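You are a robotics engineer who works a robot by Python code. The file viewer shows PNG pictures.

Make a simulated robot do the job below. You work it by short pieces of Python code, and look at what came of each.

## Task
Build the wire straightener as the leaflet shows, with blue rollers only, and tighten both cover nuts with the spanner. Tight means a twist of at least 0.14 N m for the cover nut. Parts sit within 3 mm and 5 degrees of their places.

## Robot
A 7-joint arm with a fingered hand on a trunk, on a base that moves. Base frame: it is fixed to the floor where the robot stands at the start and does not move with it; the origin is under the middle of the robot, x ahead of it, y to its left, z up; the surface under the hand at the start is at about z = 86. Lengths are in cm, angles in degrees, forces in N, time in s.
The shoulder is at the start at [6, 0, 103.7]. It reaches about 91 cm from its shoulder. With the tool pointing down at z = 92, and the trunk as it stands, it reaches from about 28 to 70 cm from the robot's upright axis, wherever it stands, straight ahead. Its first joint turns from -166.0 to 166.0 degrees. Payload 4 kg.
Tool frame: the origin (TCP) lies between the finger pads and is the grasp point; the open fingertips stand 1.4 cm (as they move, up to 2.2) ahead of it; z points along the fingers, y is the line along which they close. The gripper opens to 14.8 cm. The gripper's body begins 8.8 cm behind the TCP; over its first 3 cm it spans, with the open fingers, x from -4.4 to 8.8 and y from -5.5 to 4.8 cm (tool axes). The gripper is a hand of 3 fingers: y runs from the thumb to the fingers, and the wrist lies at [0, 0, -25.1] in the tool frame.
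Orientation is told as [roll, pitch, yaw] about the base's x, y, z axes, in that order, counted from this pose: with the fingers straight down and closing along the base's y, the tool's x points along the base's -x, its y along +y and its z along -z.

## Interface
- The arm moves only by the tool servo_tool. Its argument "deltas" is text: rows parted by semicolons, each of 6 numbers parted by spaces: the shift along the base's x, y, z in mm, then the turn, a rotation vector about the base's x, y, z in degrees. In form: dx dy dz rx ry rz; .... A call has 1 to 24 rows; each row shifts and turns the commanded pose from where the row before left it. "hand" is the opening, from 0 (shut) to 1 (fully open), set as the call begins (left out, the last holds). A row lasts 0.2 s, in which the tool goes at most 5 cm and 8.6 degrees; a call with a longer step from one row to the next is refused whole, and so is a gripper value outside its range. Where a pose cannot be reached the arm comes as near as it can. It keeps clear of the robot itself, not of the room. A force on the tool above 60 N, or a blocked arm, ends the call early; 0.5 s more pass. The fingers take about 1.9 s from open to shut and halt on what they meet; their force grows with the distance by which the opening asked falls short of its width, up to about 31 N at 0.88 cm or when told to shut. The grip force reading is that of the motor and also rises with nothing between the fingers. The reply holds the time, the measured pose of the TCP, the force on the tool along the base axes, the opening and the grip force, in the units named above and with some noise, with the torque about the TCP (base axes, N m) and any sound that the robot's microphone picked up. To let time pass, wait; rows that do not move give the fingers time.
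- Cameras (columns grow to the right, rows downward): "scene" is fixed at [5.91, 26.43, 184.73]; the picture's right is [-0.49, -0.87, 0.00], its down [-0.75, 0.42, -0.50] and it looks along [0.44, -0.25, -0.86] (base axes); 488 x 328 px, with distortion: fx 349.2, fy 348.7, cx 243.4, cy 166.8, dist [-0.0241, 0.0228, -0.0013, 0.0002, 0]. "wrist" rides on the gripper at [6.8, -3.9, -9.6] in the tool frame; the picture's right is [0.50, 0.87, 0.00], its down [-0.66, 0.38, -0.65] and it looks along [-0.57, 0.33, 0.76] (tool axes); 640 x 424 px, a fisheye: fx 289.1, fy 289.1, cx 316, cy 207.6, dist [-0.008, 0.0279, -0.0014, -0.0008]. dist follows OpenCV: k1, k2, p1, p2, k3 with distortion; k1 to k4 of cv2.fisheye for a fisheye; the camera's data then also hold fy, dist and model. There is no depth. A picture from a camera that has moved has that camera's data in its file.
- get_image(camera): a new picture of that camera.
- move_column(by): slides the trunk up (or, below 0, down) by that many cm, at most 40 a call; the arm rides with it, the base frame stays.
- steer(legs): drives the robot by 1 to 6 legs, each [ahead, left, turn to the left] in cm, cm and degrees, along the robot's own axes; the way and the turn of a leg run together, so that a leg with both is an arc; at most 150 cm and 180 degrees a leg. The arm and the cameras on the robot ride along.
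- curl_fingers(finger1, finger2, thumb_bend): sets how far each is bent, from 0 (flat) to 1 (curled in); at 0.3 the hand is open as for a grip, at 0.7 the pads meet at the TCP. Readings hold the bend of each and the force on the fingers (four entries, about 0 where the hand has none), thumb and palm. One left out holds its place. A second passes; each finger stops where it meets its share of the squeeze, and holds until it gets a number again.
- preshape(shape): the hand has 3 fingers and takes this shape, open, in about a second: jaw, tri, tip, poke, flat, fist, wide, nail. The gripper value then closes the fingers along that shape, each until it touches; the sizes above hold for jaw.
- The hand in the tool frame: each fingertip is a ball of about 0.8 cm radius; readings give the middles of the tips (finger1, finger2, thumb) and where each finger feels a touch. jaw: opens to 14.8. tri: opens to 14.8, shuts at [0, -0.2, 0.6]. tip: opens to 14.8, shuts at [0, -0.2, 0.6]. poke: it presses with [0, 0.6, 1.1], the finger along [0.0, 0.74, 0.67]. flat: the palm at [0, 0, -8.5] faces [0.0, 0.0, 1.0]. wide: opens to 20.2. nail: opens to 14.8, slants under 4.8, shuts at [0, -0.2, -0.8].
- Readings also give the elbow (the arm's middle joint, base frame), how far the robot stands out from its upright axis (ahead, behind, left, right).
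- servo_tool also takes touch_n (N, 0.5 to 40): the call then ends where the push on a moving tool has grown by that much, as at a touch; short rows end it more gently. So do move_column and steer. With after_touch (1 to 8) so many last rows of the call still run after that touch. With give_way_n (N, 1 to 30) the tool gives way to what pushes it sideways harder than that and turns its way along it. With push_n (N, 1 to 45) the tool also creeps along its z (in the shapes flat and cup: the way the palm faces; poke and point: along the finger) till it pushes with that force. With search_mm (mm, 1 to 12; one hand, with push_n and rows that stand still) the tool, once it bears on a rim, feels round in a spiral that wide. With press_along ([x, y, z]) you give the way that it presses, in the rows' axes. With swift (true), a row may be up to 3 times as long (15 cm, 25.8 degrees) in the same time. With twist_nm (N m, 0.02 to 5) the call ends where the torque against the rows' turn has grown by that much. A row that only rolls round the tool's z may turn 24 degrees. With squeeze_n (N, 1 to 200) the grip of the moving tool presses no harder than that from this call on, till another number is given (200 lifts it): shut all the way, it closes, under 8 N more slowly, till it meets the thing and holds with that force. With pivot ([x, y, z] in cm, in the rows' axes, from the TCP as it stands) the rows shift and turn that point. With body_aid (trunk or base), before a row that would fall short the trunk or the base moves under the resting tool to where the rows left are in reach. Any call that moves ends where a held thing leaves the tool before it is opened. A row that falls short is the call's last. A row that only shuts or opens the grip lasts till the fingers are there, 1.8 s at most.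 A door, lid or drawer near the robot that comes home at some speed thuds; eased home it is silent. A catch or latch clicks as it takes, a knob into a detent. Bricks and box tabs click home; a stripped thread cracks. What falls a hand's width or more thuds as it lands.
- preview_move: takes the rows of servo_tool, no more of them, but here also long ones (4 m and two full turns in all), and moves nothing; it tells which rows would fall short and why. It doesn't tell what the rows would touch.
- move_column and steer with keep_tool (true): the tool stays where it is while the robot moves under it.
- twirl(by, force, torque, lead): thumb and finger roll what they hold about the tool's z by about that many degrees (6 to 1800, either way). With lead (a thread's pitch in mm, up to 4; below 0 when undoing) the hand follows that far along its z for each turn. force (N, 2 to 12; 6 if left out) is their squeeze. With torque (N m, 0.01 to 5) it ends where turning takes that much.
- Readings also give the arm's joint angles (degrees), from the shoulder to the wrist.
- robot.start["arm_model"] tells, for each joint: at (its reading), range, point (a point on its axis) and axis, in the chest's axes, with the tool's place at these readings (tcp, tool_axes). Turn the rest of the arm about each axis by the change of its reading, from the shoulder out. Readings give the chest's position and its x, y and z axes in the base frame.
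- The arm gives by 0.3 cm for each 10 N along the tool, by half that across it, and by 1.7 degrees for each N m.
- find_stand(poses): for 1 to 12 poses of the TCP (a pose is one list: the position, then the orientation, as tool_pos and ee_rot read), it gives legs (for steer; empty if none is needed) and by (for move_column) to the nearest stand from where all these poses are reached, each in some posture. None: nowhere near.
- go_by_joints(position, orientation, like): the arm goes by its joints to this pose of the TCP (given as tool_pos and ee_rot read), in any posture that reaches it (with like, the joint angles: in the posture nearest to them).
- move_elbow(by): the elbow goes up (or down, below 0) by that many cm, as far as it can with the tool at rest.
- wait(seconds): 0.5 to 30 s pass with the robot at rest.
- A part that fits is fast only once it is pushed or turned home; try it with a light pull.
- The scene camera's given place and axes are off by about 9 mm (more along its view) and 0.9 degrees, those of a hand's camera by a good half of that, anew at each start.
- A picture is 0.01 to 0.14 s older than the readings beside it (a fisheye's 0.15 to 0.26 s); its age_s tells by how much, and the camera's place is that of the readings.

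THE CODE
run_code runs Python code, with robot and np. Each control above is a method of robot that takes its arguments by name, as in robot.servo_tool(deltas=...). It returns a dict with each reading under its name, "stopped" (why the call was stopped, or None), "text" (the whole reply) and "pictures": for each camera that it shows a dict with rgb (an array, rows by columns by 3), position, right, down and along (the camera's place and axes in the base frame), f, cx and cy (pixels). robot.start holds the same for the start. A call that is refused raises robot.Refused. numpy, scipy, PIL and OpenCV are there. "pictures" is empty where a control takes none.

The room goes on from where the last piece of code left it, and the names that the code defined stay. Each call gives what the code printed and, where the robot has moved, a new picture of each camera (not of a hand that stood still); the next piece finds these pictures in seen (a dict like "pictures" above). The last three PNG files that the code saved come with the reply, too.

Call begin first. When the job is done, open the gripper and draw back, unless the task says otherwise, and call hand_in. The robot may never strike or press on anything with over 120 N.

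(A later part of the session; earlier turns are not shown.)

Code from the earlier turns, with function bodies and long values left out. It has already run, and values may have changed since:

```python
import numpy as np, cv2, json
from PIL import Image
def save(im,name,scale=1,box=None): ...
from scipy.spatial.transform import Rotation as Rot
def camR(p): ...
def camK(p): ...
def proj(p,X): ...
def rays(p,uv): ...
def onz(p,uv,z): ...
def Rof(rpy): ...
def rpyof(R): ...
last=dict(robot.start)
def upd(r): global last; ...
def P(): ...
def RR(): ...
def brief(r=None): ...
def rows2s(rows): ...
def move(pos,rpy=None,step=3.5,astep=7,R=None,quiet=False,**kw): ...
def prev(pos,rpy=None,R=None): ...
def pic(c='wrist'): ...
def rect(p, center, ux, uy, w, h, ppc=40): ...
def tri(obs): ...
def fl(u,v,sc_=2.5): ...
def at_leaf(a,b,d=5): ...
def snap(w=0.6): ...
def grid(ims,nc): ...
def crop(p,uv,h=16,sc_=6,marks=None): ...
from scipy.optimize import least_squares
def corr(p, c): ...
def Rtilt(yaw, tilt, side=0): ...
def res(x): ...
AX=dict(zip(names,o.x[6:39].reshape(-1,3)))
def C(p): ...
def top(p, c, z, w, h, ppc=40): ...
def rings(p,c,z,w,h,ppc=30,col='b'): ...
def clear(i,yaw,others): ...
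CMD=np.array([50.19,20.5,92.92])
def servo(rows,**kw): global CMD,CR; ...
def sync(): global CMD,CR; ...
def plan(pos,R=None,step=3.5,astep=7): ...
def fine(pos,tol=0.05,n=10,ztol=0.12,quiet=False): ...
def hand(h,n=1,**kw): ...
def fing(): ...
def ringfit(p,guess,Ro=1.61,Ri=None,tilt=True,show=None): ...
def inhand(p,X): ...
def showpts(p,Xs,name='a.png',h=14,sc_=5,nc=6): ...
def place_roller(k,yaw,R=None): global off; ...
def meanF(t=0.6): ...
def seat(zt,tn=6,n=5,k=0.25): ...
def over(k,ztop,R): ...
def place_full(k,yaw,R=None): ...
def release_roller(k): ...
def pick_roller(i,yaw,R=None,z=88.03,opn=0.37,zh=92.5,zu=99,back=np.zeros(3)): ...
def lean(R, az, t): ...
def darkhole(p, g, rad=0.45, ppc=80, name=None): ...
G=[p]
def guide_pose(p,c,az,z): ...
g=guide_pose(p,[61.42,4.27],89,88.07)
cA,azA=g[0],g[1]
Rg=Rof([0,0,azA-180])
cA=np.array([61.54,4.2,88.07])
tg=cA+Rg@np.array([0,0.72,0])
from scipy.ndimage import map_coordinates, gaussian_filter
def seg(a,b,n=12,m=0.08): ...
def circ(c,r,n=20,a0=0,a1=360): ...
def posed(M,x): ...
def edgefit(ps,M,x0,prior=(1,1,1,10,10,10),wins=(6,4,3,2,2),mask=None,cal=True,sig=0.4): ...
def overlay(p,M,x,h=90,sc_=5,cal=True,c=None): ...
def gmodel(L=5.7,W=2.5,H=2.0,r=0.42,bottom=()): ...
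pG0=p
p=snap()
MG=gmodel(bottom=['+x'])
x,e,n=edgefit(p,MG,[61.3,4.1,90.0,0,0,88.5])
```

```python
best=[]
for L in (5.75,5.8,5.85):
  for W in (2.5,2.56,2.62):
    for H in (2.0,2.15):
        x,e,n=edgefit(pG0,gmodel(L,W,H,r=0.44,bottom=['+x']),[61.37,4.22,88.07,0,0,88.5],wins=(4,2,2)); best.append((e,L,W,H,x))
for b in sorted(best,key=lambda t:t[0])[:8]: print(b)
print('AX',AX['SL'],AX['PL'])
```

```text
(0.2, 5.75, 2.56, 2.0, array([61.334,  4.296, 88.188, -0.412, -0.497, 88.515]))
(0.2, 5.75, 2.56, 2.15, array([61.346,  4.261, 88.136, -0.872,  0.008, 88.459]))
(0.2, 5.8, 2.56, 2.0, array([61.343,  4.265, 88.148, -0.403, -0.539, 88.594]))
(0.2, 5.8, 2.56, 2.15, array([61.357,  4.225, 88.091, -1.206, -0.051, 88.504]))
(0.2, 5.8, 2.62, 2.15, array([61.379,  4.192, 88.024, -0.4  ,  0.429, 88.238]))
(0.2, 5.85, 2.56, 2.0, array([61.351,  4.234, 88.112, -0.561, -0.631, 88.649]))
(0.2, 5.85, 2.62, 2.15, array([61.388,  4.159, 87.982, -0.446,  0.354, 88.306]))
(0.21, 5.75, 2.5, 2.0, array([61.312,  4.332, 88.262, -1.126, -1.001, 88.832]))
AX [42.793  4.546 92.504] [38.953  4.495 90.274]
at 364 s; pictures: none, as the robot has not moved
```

```python
MG=gmodel(5.8,2.58,2.1,r=0.44,bottom=['+x'])
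def Rx(x): return Rot.from_euler('xyz',x[3:6],degrees=True).as_matrix()
def tohand(p,x): Rt=Rof(p['ee_rot']); return Rt.T@(x[:3]-p['tool_pos']),Rt.T@Rx(x)
def fromhand(p,h): Rt=Rof(p['ee_rot']); return np.r_[p['tool_pos']+Rt@h[0],Rot.from_matrix(Rt@h[1]).as_euler('xyz',degrees=True)]
def toolfor(h,x):
    Rt=Rx(np.array(x,float))@h[1].T; return np.array(x[:3])-Rt@h[0],Rt
x,e,n=edgefit(p,MG,[61.25,4.1,90.05,0,0,88.5]); print(x,e); hG=tohand(p,x); print(hG[0])
GL=np.r_[(AX['SL'][:2]+AX['PL'][:2])/2+[0.06,0.02]]
move(CMD+[0,0,8],step=2,quiet=True)
tp,Rt=toolfor(hG,[GL[0],GL[1],99,0,0,180.4]); move(tp,R=Rt,step=2.5,astep=6)
tp,Rt=toolfor(hG,[GL[0],GL[1],95.1,0,0,180.4]); move(tp,R=Rt,step=1)
p=snap(); x,e,n=edgefit(p,MG,fromhand(p,hG)); print(x,e,GL); hG=tohand(p,x); print(hG[0])
Image.fromarray(overlay(p,MG,x)).save('a.png'); showpts(p,AX,'b.png')
```

```text
[61.244  4.064 89.99  -0.933  0.3   88.487] 0.2
[-0.092 -0.964 -0.178]
t 369.4 pos [40.83, 5.61, 98.78] rot [-1.2, 0.5, 1.0] F [0.0, 0.3, -3.3] T [0.02, 0.03, -0.02] gap 3.14 gf 12.1 stop None {}
t 370.6 pos [40.8, 5.63, 94.6] rot [-1.2, 0.6, 0.9] F [0.4, 0.0, -2.2] T [0.02, -0.01, 0.0] gap 3.14 gf 11.8 stop None {}
[  40.869    4.578   95.003    0.76    -0.259 -179.268] 0.21 [40.933  4.541]
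[-0.059 -1.061 -0.352]
at 371 s; pictures: scene, wrist, a.png, b.png
```

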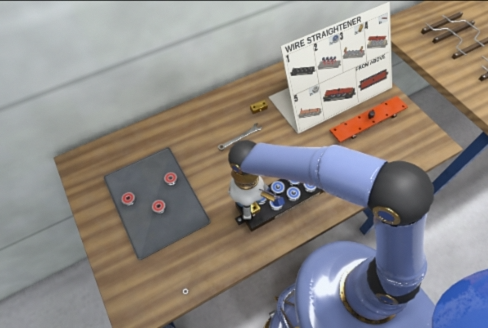

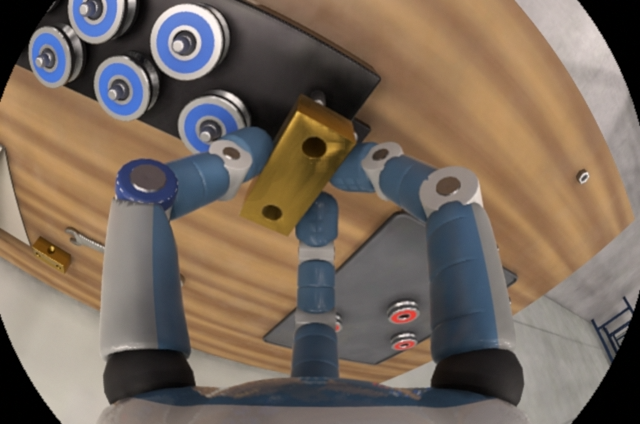

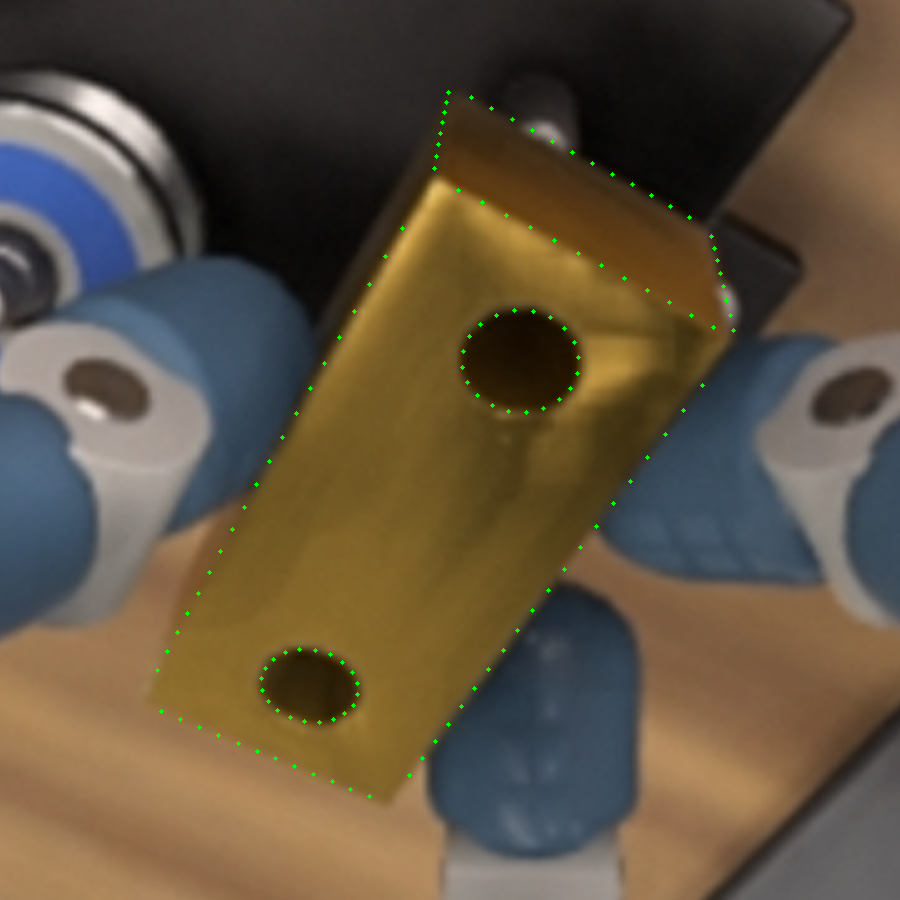

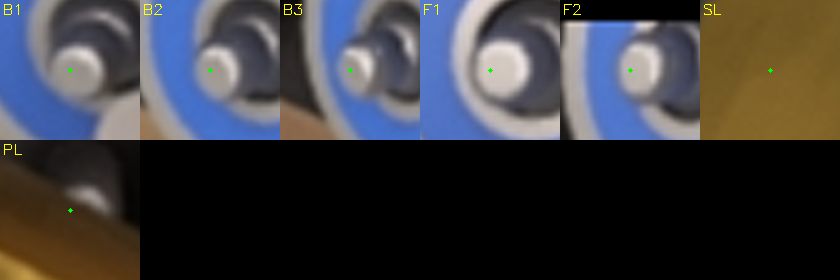

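```python
def tipfind(p,X,r=0.32,srch=0.3):
    q=C(p); ppc=50; im=top(q,X,X[2],2,2,ppc).astype(np.float32)
    v=im.min(2); yy,xx=np.mgrid[-25:26,-25:26]/ppc; rr=np.hypot(xx,yy)
    k=(rr<r-0.03)/(rr<r-0.03).sum()-((rr>r+0.04)&(rr<r+0.14))/((rr>r+0.04)&(rr<r+0.14)).sum()
    s_=cv2.filter2D(v,-1,k.astype(np.float32)); n=int(srch*ppc); w=s_[50-n:51+n,50-n:51+n]
    i,j=np.unravel_index(w.argmax(),w.shape)
    return np.array([-(i-n)/ppc,-(j-n)/ppc]),float(w.max())
def register(p,keys=None):
    q=C(p); out=[]
    for k in (keys or AX):
        uv=proj(q,AX[k])[0]
        if 8<uv[0]<632 and 8<uv[1]<416:
            d,s_=tipfind(p,AX[k],0.27 if k[0] in 'SP' else 0.32)
            print('  ',k,d,round(s_),round(float(np.linalg.norm(q['position']-AX[k])),1))
            if s_>55: out.append(d)
    return np.median(out,axis=0) if out else None
reg=register(p); print(reg)
MH=np.vstack([circ([1.9,0,0],0.44),circ([-1.9,0,0],0.44)])
x0=fromhand(p,(np.array([-0.09,-0.96,-0.18]),hG[1])); x0[3:5]=0
x,e,n=edgefit(p,MH,x0,prior=(1,1,0.02,0.01,0.01,5),wins=(3,2)); print(x,e); hG=tohand(p,x); print(hG[0])
```

```text
B1 [-0.02  0.08] 65 15.7
   B2 [-0.02  0.1 ] 71 17.5
   B3 [-0.04  0.12] 67 20.9
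   F1 [-0.12  0.16] 86 14.7
   F2 [-0.04  0.12] 76 17.7
   SL [-0.12  0.24] 1 15.0
   PL [-0.28  0.14] 47 15.3
[-0.04  0.12]
[  40.936    4.612   94.883   -0.       0.001 -179.29 ] 0.27
[-0.128 -1.025 -0.233]
at 371 s; pictures: none, as the robot has not moved
```

```python
tg=P()+[-0.10,0.03,0]
fine(tg,tol=0.05,n=6)
r=servo([[0,0,-2.5,0,0,0]]*18,touch_n=4); brief(); fing()
print(meanF())
p=snap(); x,e,n=edgefit(p,MG,fromhand(p,hG)); print(x,e)
Image.fromarray(overlay(p,MG,x)).save('a.png')
```

```text
fine 4 err [ 0.   -0.03 -0.05] cmd-pos [ 0.019 -0.004  0.031]
t 375.0 pos [40.65, 5.69, 93.35] rot [-1.3, 0.5, 0.8] F [-0.6, -0.8, -1.7] T [-0.03, -0.02, 0.02] gap 3.17 gf 12.5 stop stopped in row 7: the force on the tool changed by as much as was asked; the commanded pose now lies on the row's line, as far along as the tool got {}
gap 3.17 tips [[1.19, 0.79, 0.45], [-1.25, 0.74, 0.29], [0.06, -2.83, 0.55]] ff [6.9, 8.0, 0.0, 0.0, 15.3, 0.0] bend [0.67, 0.68, 0.59]
(array([ 0.3 , -0.48, -0.96]), array([ 0.01,  0.  , -0.04]))
[  40.7      4.585   93.653    0.822    1.562 -179.761] 0.2
at 376 s; pictures: scene, wrist, a.png
```

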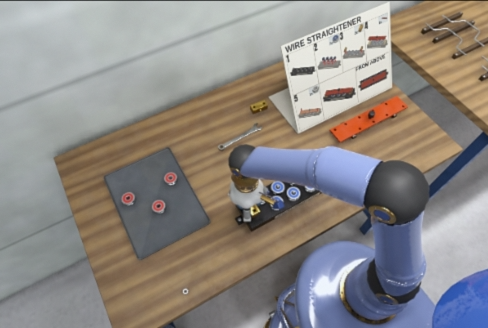

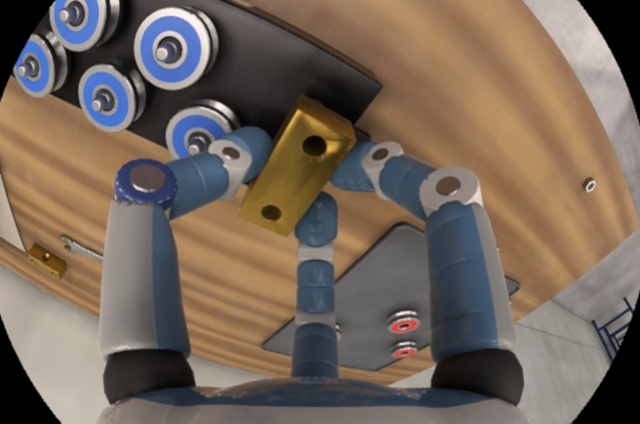

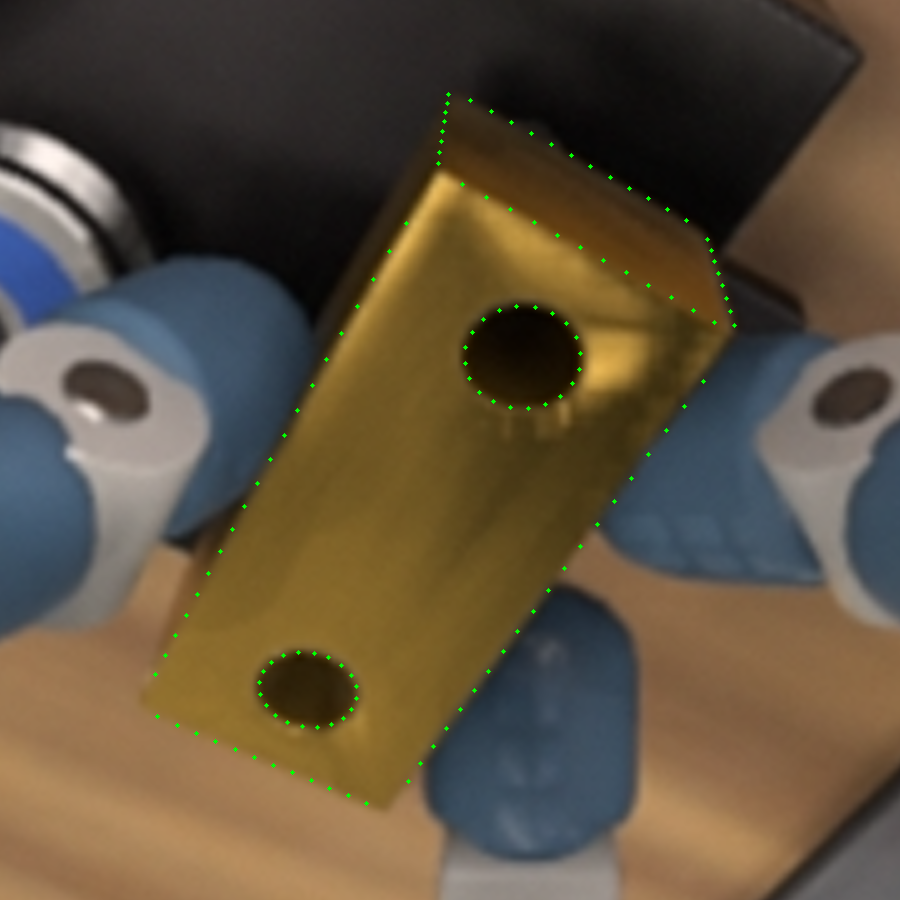

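```python
reg=register(p); print(reg)
tgt=(AX['SL'][:2]+AX['PL'][:2])/2+reg; print('target',tgt,'is',x[:2])
d=np.clip(tgt-x[:2],-0.12,0.12)
servo([[d[0]*10,d[1]*10,0.5,0,0,0]]); brief(); print(meanF())
r=servo([[0,0,-2,0,0,0]]*16,touch_n=4); brief(); fing()
print(meanF())
p=snap(); x,e,n=edgefit(p,MG,fromhand(p,hG)); print(x,e)
Image.fromarray(overlay(p,MG,x)).save('a.png')
```

```text
B1 [-0.08 -0.02] 69 14.7
   B2 [-0.06  0.04] 73 16.6
   B3 [-0.1   0.08] 60 20.2
   F1 [-0.14  0.08] 73 13.6
   F2 [-0.08  0.06] 73 16.8
   SL [0.16 0.24] 9 14.0
   PL [0.28 0.14] 19 14.1
[-0.08  0.06]
target [40.793  4.581] is [40.7    4.585]
t 376.9 pos [40.77, 5.67, 93.3] rot [-1.3, 0.5, 0.8] F [-1.2, -0.2, -0.6] T [-0.02, -0.01, -0.08] gap 3.16 gf 12.3 stop None {}
(array([-1.2 , -0.66, -0.53]), array([-0.03,  0.01, -0.04]))
t 378.6 pos [40.73, 5.71, 93.31] rot [-1.3, 0.5, 0.8] F [0.3, -0.3, -2.8] T [0.07, -0.02, -0.03] gap 3.22 gf 12.5 stop stopped in row 3: the force on the tool changed by as much as was asked; the commanded pose now lies on the row's line, as far along as the tool got {}
gap 3.22 tips [[1.13, 0.78, 0.28], [-1.21, 0.73, 0.41], [0.06, -2.83, 0.55]] ff [7.4, 7.2, 0.1, 0.0, 15.3, 0.1] bend [0.68, 0.68, 0.59]
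(array([ 0.28, -0.86, -2.16]), array([ 0.04,  0.01, -0.02]))
[  40.864    4.622   93.424    0.431   -0.083 -179.507] 0.2
at 380 s; pictures: scene, wrist, a.png
```

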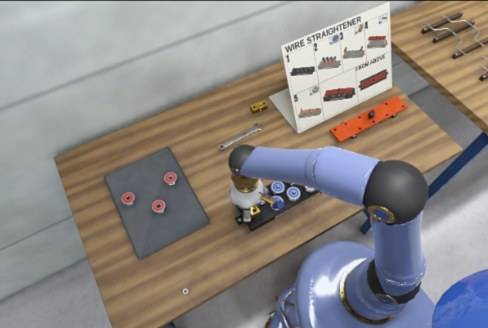

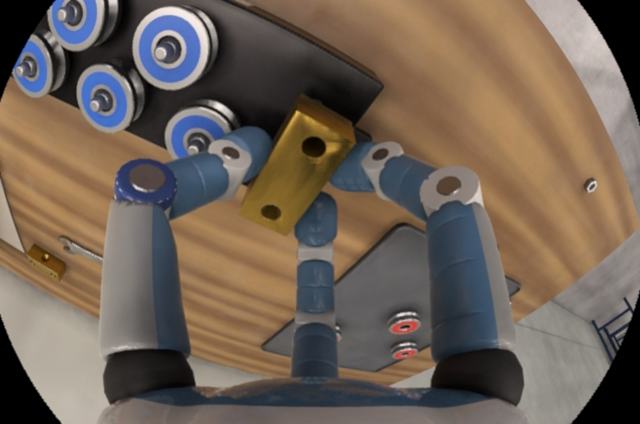

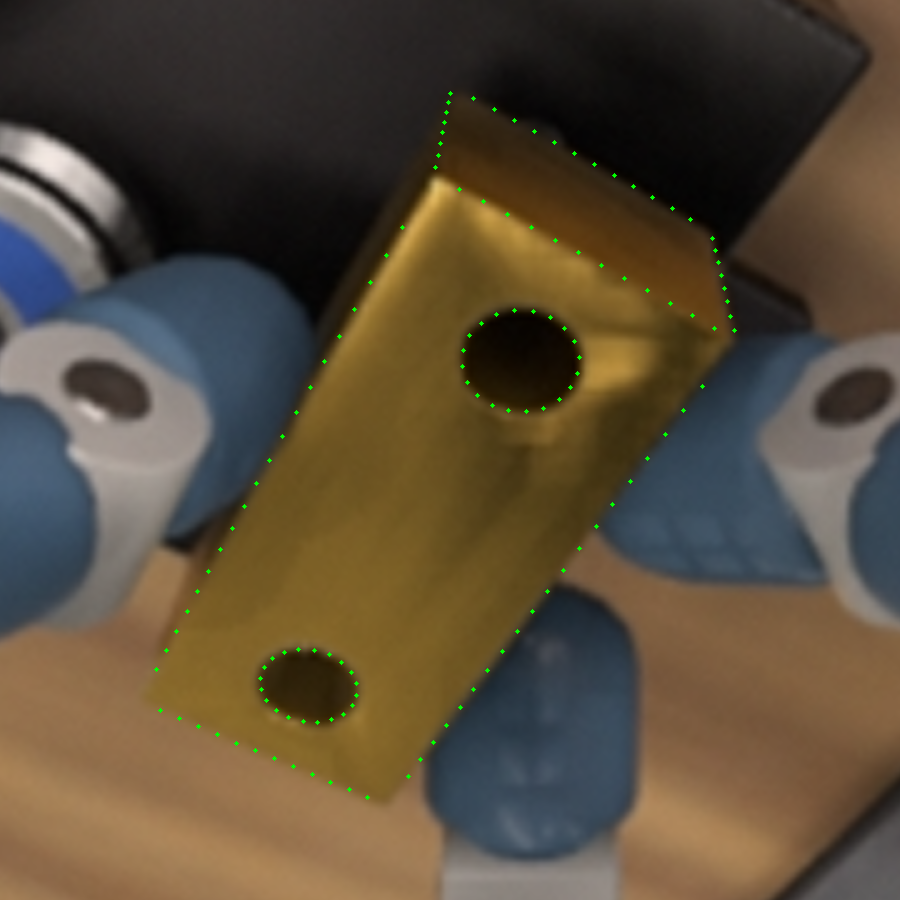

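```python
def wiggle(r=0.8,n=24,per=8,grow=True):
    t=np.arange(n+1); rad=r*np.minimum(1,t/(per*1.0)) if grow else r*np.ones(n+1); rad=rad*np.minimum(1,(n-t)/2.0)
    pts=np.c_[rad*np.cos(2*np.pi*t/per),rad*np.sin(2*np.pi*t/per)]
    return [[a,b,0,0,0,0] for a,b in np.diff(pts,axis=0)]
r=servo(wiggle(0.9,16,8),push_n=1.5); brief(); fing(); print(r['text'][:300])
print(meanF())
p=snap(); x,e,n=edgefit(p,MG,fromhand(p,hG)); print(x,e)
Image.fromarray(overlay(p,MG,x)).save('a.png')
```

```text
t 383.4 pos [40.84, 5.67, 92.5] rot [-1.2, 0.6, 0.9] F [-1.9, -0.8, -2.5] T [0.03, 0.06, 0.0] gap 3.2 gf 12.1 stop None {}
gap 3.2 tips [[1.13, 0.78, 0.28], [-1.21, 0.73, 0.41], [0.06, -2.83, 0.55]] ff [7.3, 7.7, 0.0, 0.0, 15.1, 0.0] bend [0.68, 0.68, 0.59]
t: 383.4
tool_pos: [40.84, 5.67, 92.5]
ee_rot: [-1.2, 0.6, 0.9]
force: [-1.9, -0.8, -2.5]
ft_torque: [0.03, 0.06, 0.0]
finger_gap: 3.2
gripper_force: 12.1
shape: tri
bend: [0.68, 0.68, 0.59]
finger forces: [7.3, 7.7, 0.0, 0.0, 15.1, 0.0]
fingertips: [[1.13, 0.78, 0.28], [-1.21, 0.73, 0.41], [0.06, -
(array([-0.92,  0.03, -2.26]), array([ 0.04,  0.  , -0.03]))
[  40.929    4.411   92.729    0.26    -0.341 -179.711] 0.2
at 385 s; pictures: scene, wrist, a.png
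```

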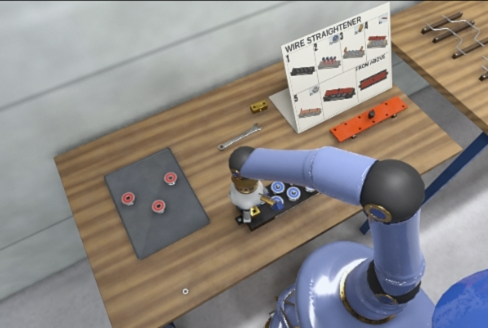

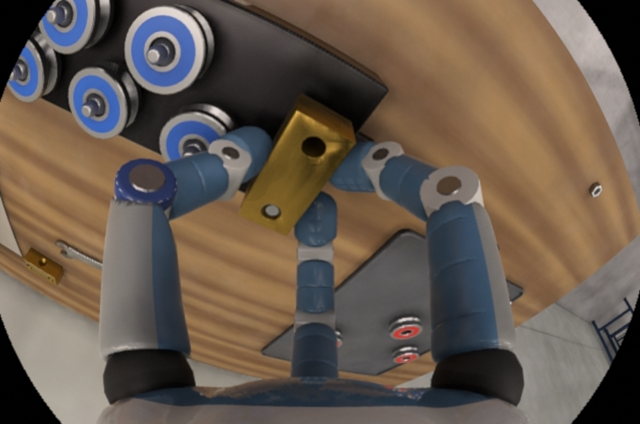

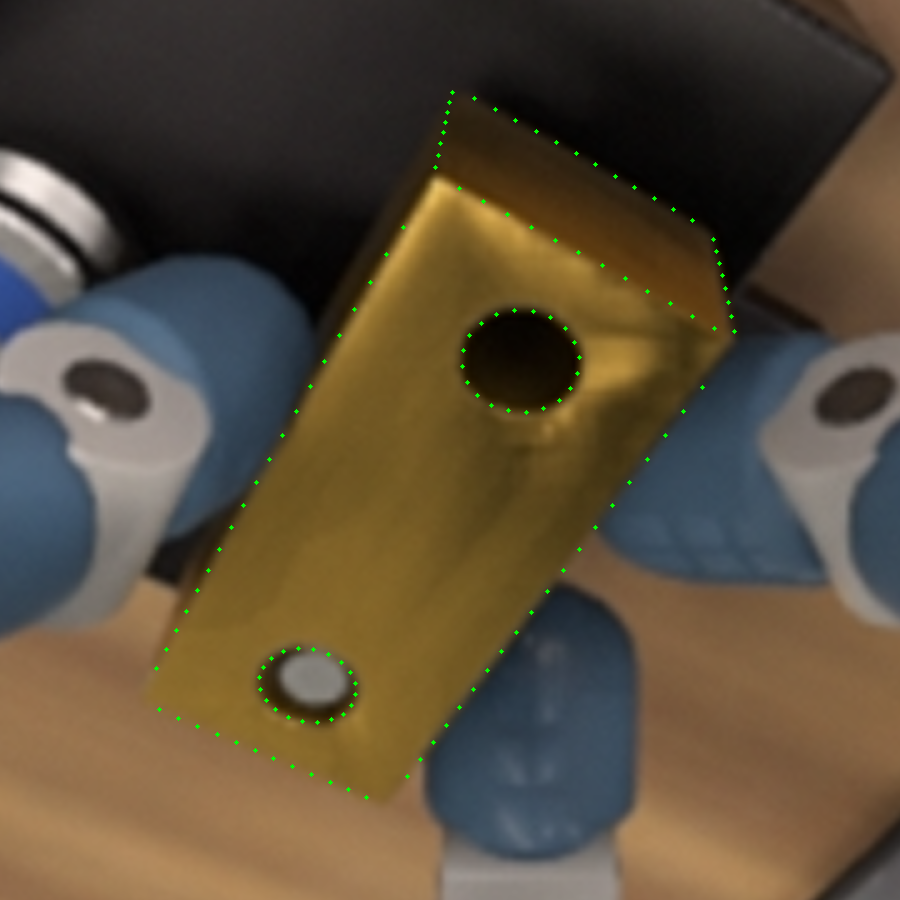

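```python
servo([[-0.5,0,0,0,0,0]])
r=servo(wiggle(0.5,24,8),push_n=2); brief(); fing()
print(meanF())
p=snap(); x,e,n=edgefit(p,MG,fromhand(p,hG)); print(x,e)
Image.fromarray(overlay(p,MG,x)).save('a.png')
```

```text
t 390.1 pos [40.76, 5.71, 91.25] rot [-1.3, 0.4, 1.0] F [0.0, -0.4, -2.8] T [0.0, -0.01, -0.01] gap 3.2 gf 11.8 stop None {}
gap 3.2 tips [[1.13, 0.78, 0.28], [-1.22, 0.67, 0.36], [0.06, -2.83, 0.55]] ff [7.1, 7.2, 0.0, 0.0, 15.3, 0.0] bend [0.68, 0.68, 0.59]
(array([-0.01, -0.96, -2.54]), array([0.02, 0.03, 0.  ]))
[  40.876    4.595   91.515    0.189   -0.813 -179.598] 0.21
at 391 s; pictures: scene, wrist, a.png
```

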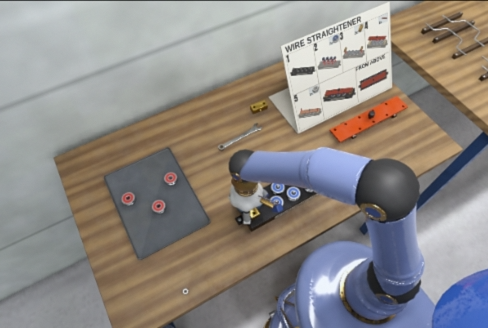

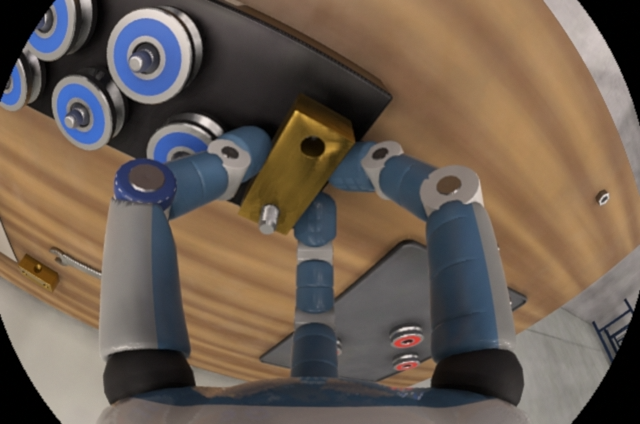

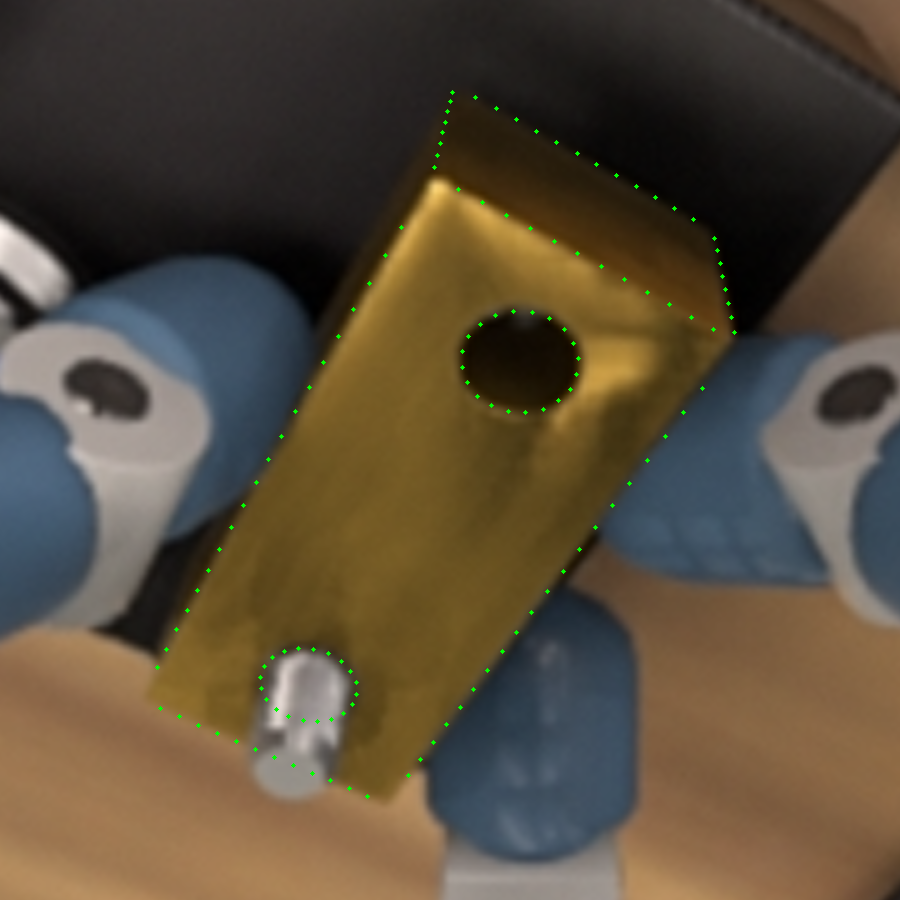

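```python
r=servo([[0,0,-2,0,0,0]]*6,touch_n=5); brief(); print(meanF())
p=snap(); x,e,n=edgefit(p,MG,fromhand(p,hG)); print(x,e)
hand(0.295); brief(); fing()
```

```text
t 392.8 pos [40.84, 5.65, 90.82] rot [-1.3, 0.5, 0.8] F [-0.4, -0.7, -0.5] T [-0.03, 0.01, -0.04] gap 3.21 gf 11.9 stop stopped in row 5: the force on the tool changed by as much as was asked; the commanded pose now lies on the row's line, as far along as the tool got {}
(array([-0.26, -0.54, -0.9 ]), array([-0.02, -0.01, -0.01]))
[  40.941    4.824   91.163    0.316   -0.358 -179.404] 0.21
t 395.5 pos [40.87, 5.7, 90.8] rot [-1.3, 0.5, 0.9] F [-1.3, -1.5, 0.7] T [-0.02, -0.02, 0.02] gap 4.48 gf 0.0 stop None {}
gap 4.48 tips [[2.53, 1.32, 0.45], [-2.53, 1.47, 0.47], [0.0, -3.15, 0.55]] ff [0.0, 0.0, 0.1, 0.0, 1.0, 0.0] bend [0.59, 0.59, 0.58]
at 395 s; pictures: scene, wrist
```

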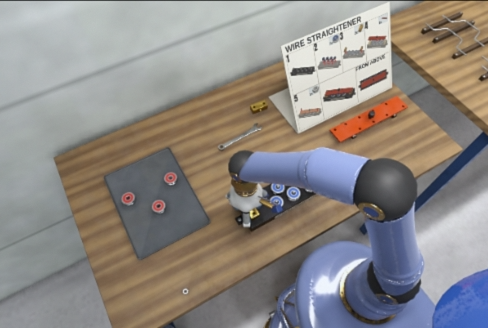

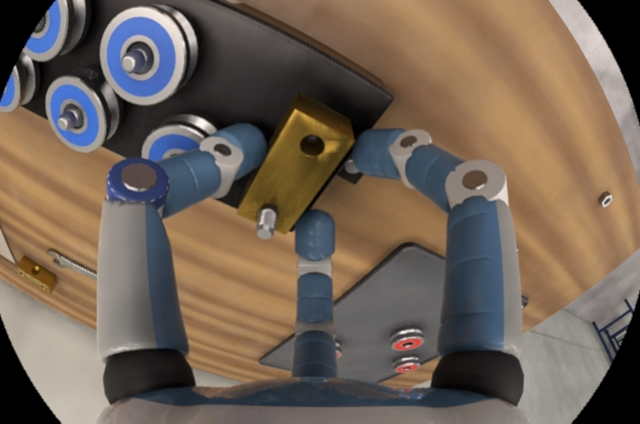

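```python
servo([[-1,-1,0,0,0,0]]); print(meanF()); fing()
move(CMD+[0,0,3],step=0.4,touch_n=3)
move(CMD+[0,0,4],hand=0.6,quiet=True)
move([41,4,97],[0,0,-30],hand=1)
p=snap(); reg=register(p); x,e,n=edgefit(p,gmodel(5.8,2.58,2.1,r=0.44,bottom=['+x']),[40.9,4.55,91,0,0,180.4]); print(x,e)
Image.fromarray(overlay(p,MG,x)).save('a.png')
```

```text
(array([ 0.2 , -1.49,  0.28]), array([0.02, 0.02, 0.01]))
gap 4.33 tips [[2.53, 1.32, 0.45], [-2.53, 1.47, 0.47], [0.01, -3.01, 0.56]] ff [0.0, 0.0, 0.0, 0.0, 1.4, 0.0] bend [0.59, 0.59, 0.59]
t 398.9 pos [40.83, 5.68, 93.69] rot [-1.3, 0.5, 0.9] F [0.3, 0.2, -0.3] T [-0.03, -0.01, 0.0] gap 4.51 gf 0.0 stop None {}
t 401.1 pos [40.88, 4.05, 97.04] rot [0.4, 0.0, -29.9] F [1.3, -0.1, -0.4] T [0.01, 0.04, 0.02] gap 14.83 gf 0.1 stop None {}
   B1 [-0.04  0.  ] 73 18.4
   B2 [-0.04  0.02] 75 20.5
   B3 [-0.14 -0.3 ] 10 24.0
   B4 [-0.1   0.12] 60 28.4
   F1 [-0.1   0.08] 78 17.6
   F2 [-0.02 -0.3 ] 49 20.8
   F3 [-0.06  0.06] 66 25.0
   SL [0.02 0.  ] 40 17.1
   PL [ 0.04 -0.3 ] 6 17.4
   PR [-0.08  0.06] 71 32.6
[ 40.79    4.569  91.462   1.187   1.83  180.244] 0.21
at 402 s; pictures: scene, wrist, a.png
```

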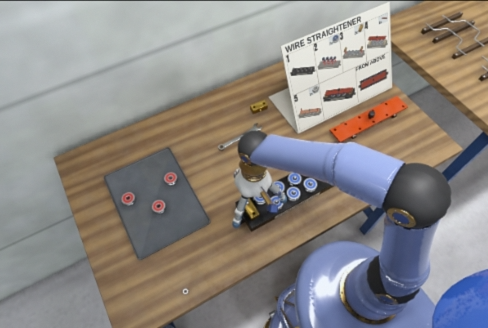

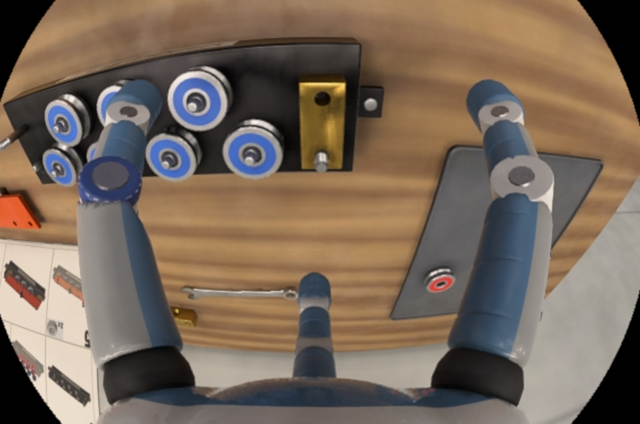

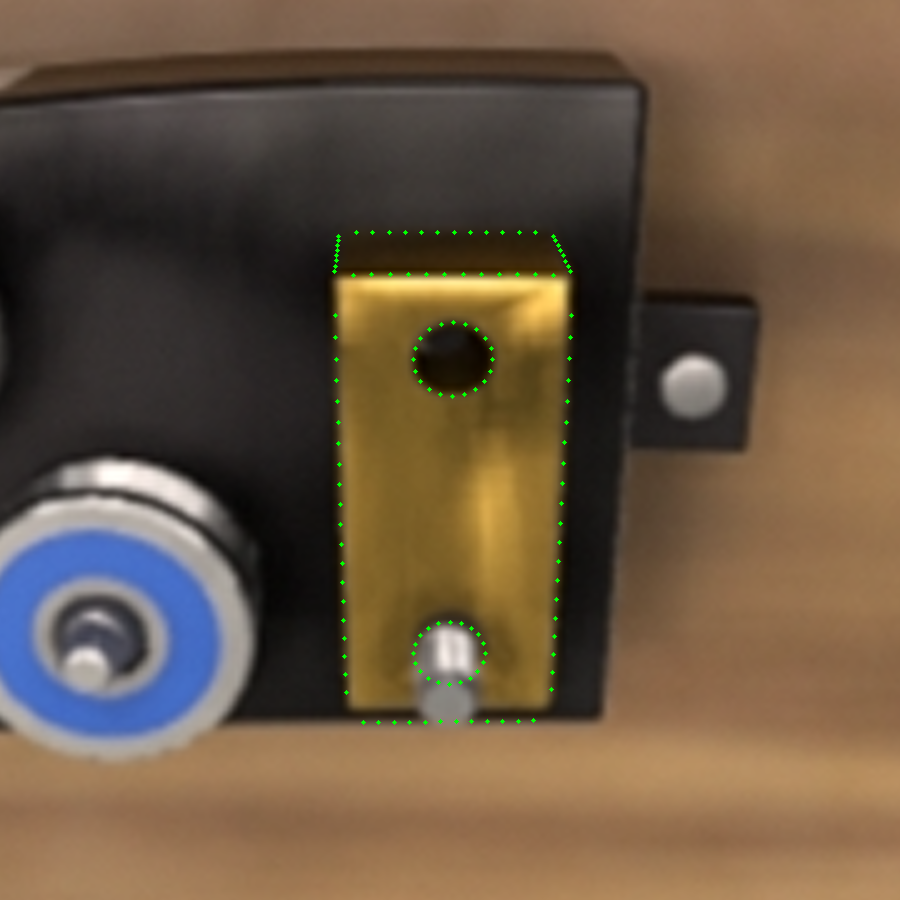

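```python
move([50,-4,100],[0,0,-30],hand=0.42,quiet=True)
r=upd(robot.steer(legs=[[0,-6,0]])); sync(); brief(); print(r['robot x, y, heading'],r['chest position'])
RB=lean(Rof([0,0,-30]),0,10)
G=[]
for pos in ([68,-12,98],[73,-12,95]):
    move(pos,R=RB); p=snap(); G.append(p); print(last['joint angles'],last['elbow'])
Image.fromarray(grid([top(C(t),[72,-17],88.07,20,20,38) for t in G],2)).save('a.png')
save(G[1]['rgb'],'b.png',2.5)
```

```text
t 404.2 pos [49.96, -10.05, 100.01] rot [0.5, 0.0, -29.9] F [-1.0, -0.1, -0.6] T [0.03, -0.01, 0.0] gap 6.3 gf 0.2 stop None {}
[-0.05, -18.14, -0.3] [-0.15, -17.83, 104.05]
t 405.9 pos [68.06, -11.88, 98.11] rot [4.9, -8.2, -30.0] F [0.5, 0.3, -0.4] T [0.0, -0.02, -0.01] gap 6.29 gf 0.1 stop None {}
[-12.0, 44.0, -12.0, 58.3, 8.3, 68.7, -58.9] [31.3, -13.34, 125.56]
t 407.3 pos [73.01, -11.94, 94.8] rot [4.9, -8.2, -29.9] F [1.0, 0.2, 0.6] T [0.04, -0.02, 0.01] gap 6.29 gf 0.0 stop None {}
[-9.1, 58.6, -11.1, 36.2, 8.9, 75.7, -57.8] [36.17, -14.07, 118.22]
at 408 s; pictures: scene, wrist, a.png, b.png
```

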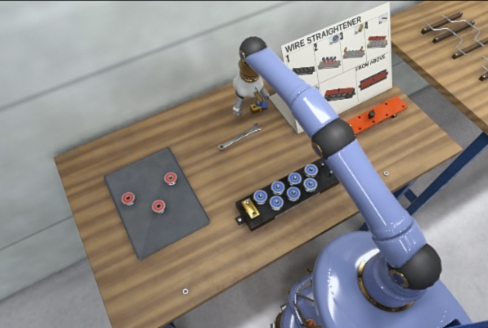

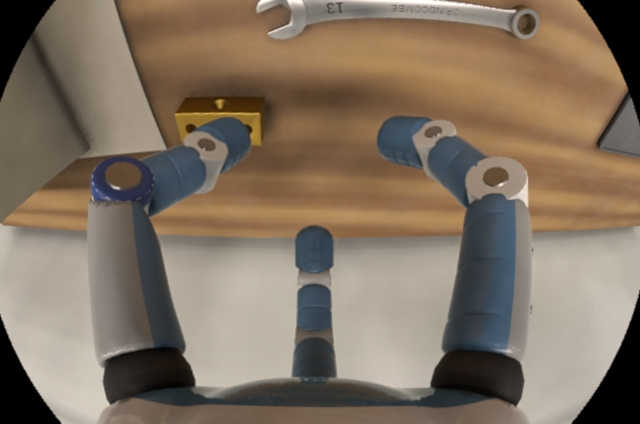

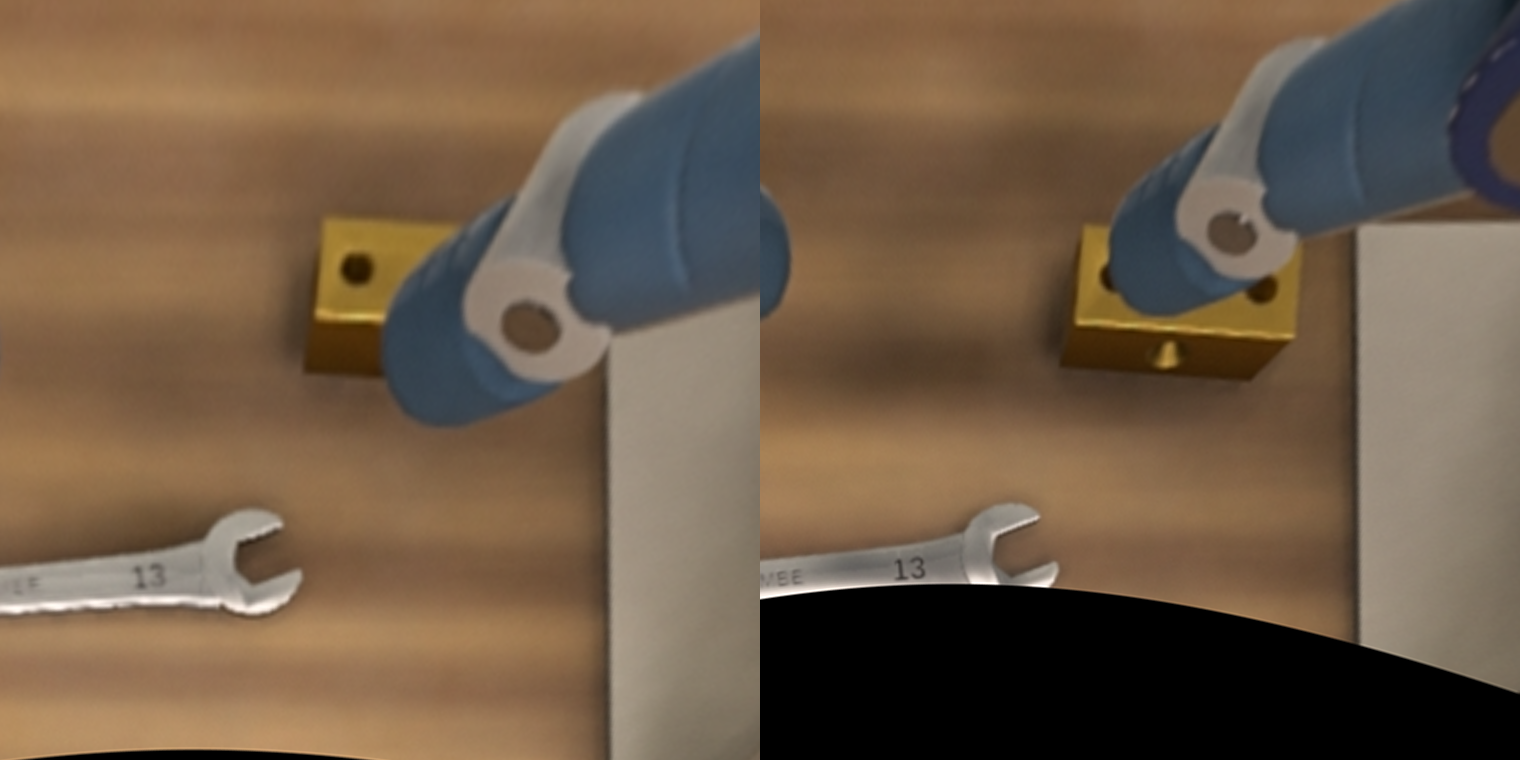

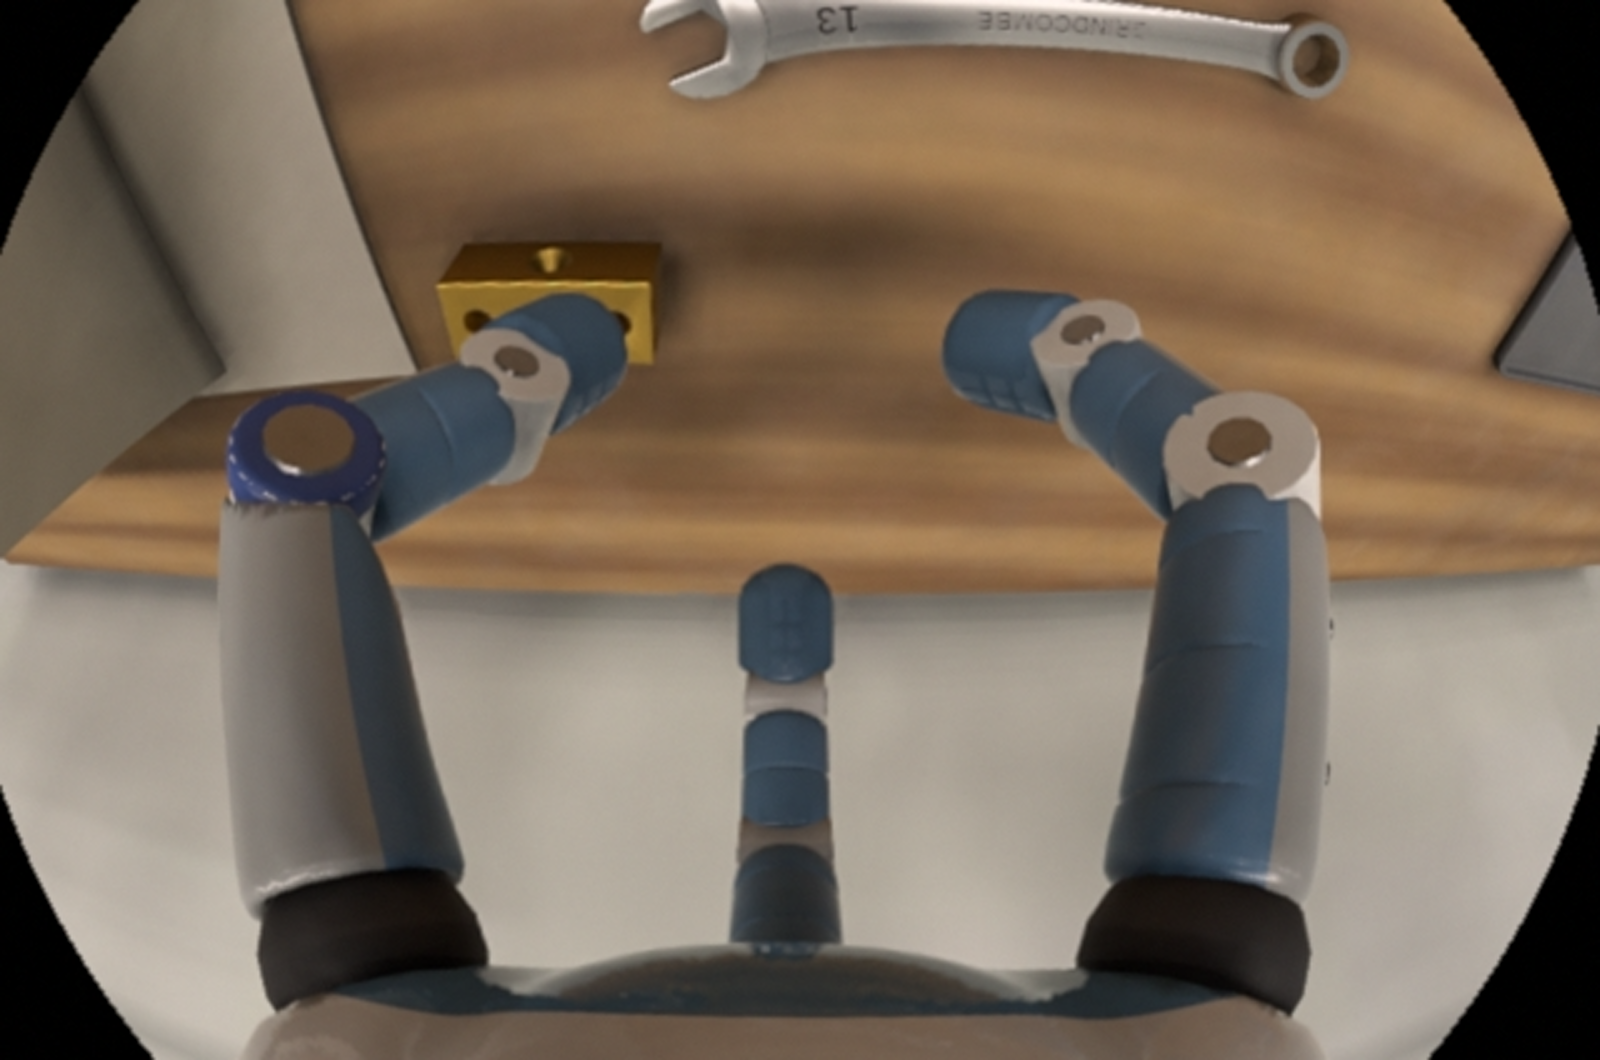

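```python
RB=lean(Rof([0,0,-34.5]),0,8.7)
move([73.6,-12,91.5],R=RB,step=1.5)
r=move([73.6,-18.0,91.3],R=RB,step=0.5,touch_n=3); print(last['joint angles'])
p=snap(); g=guide_pose(p,[74.6,-18.25],85.5,88.07); print(g)
x,e,n=edgefit(p,gmodel(5.8,2.58,2.1,r=0.44,bottom=['+y']),[g[0][0],g[0][1],88.07,0,0,g[1]],prior=(1,1,0.03,.05,.05,5)); print(x,e)
Image.fromarray(overlay(p,gmodel(5.8,2.58,2.1,r=0.44,bottom=['+y']),x)).save('a.png')
```

```text
t 408.9 pos [73.67, -11.87, 91.45] rot [4.7, -7.2, -34.6] F [0.2, -0.4, 0.6] T [0.0, 0.0, 0.03] gap 6.29 gf 0.0 stop None {}
t 411.9 pos [73.7, -17.73, 91.35] rot [4.7, -7.2, -34.6] F [-0.8, 0.1, 0.8] T [-0.03, 0.01, 0.01] gap 6.29 gf 0.2 stop None {}
[-3.4, 62.5, -10.5, 34.5, 9.6, 74.8, -58.6]
(array([ 74.707, -18.27 ,  88.07 ]), np.float64(85.77849124467049), np.float64(3.8002210982311135), [np.float64(0.426), np.float64(0.434)], [np.float64(0.005), np.float64(0.007)])
[ 74.702 -18.271  88.064  -0.024   0.005  85.786] 0.21
at 413 s; pictures: scene, wrist, a.png
```

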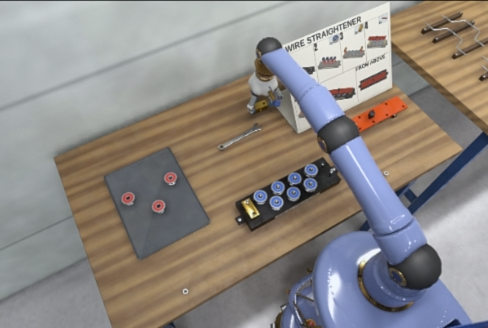

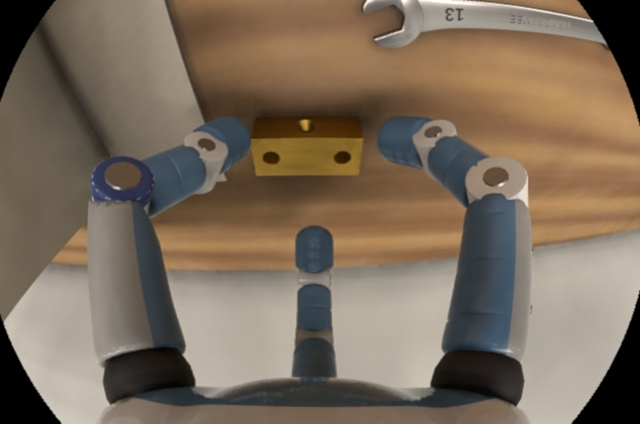

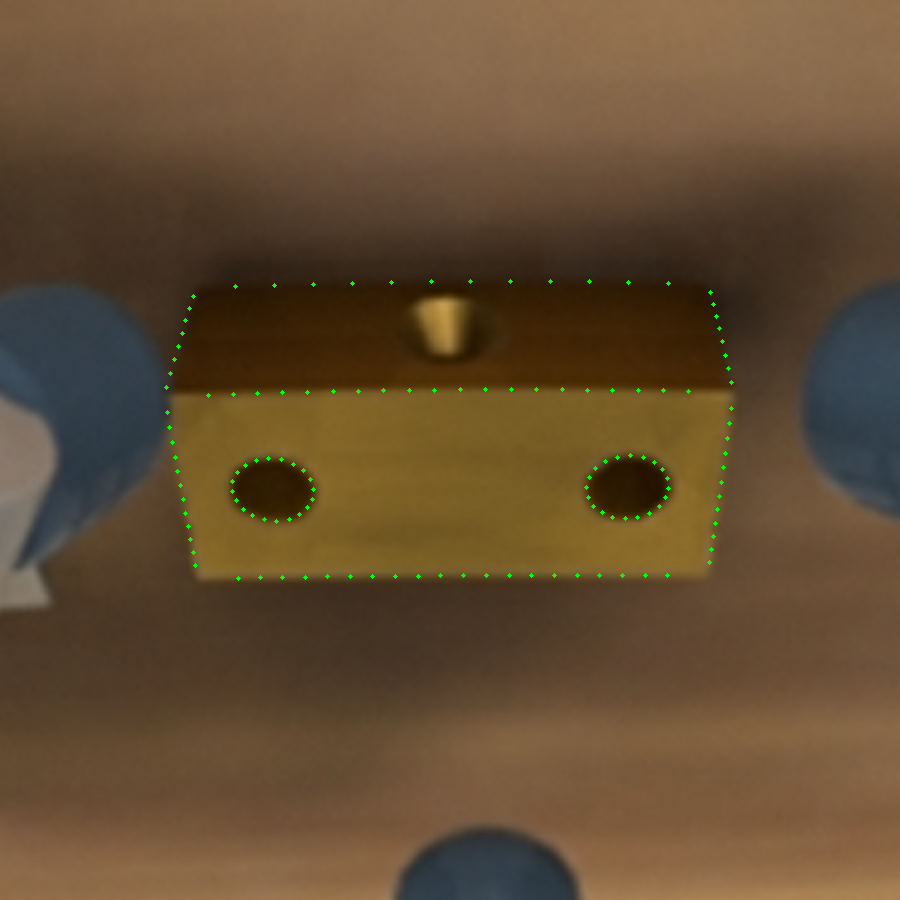

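```python
RB=lean(Rof([0,0,-34.2]),0,8.0)
tg=np.array([73.8,-18.2,87.8])
move(tg,R=RB,step=0.5,touch_n=3)
fine(tg,tol=0.1,n=3)
hand(0,squeeze_n=12); hand(0,3); brief(); fing()
MGb=gmodel(5.8,2.58,2.1,r=0.44,bottom=['+y'])
p=snap(); x,e,n=edgefit(p,MGb,[74.7,-18.27,88.07,0,0,85.8],wins=(10,6,3,2,2)); print(x,e)
Image.fromarray(overlay(p,MGb,x)).save('a.png')
```

```text
t 415.7 pos [73.79, -18.09, 87.9] rot [4.4, -6.7, -34.5] F [0.9, 0.4, 2.0] T [-0.05, 0.02, -0.02] gap 6.1 gf 0.1 stop stopped in row 8: the force on the tool changed by as much as was asked; the commanded pose now lies on the row's line, as far along as the tool got {}
fine 1 err [-0.01  0.07 -0.08] cmd-pos [-0.003  0.033  0.03 ]
t 419.0 pos [73.83, -18.28, 87.83] rot [4.6, -6.5, -34.5] F [-0.3, 0.7, 0.6] T [0.0, 0.03, -0.03] gap 3.1 gf 8.4 stop None {}
gap 3.1 tips [[1.29, 0.38, 0.3], [-2.4, 1.39, 0.64], [0.02, -1.96, 0.33]] ff [4.8, 8.4, 0.1, 0.0, 3.6, 0.1] bend [0.69, 0.59, 0.62]
[ 74.913 -18.405  88.142  -1.138   0.501  86.282] 0.21
at 420 s; pictures: scene, wrist, a.png
```

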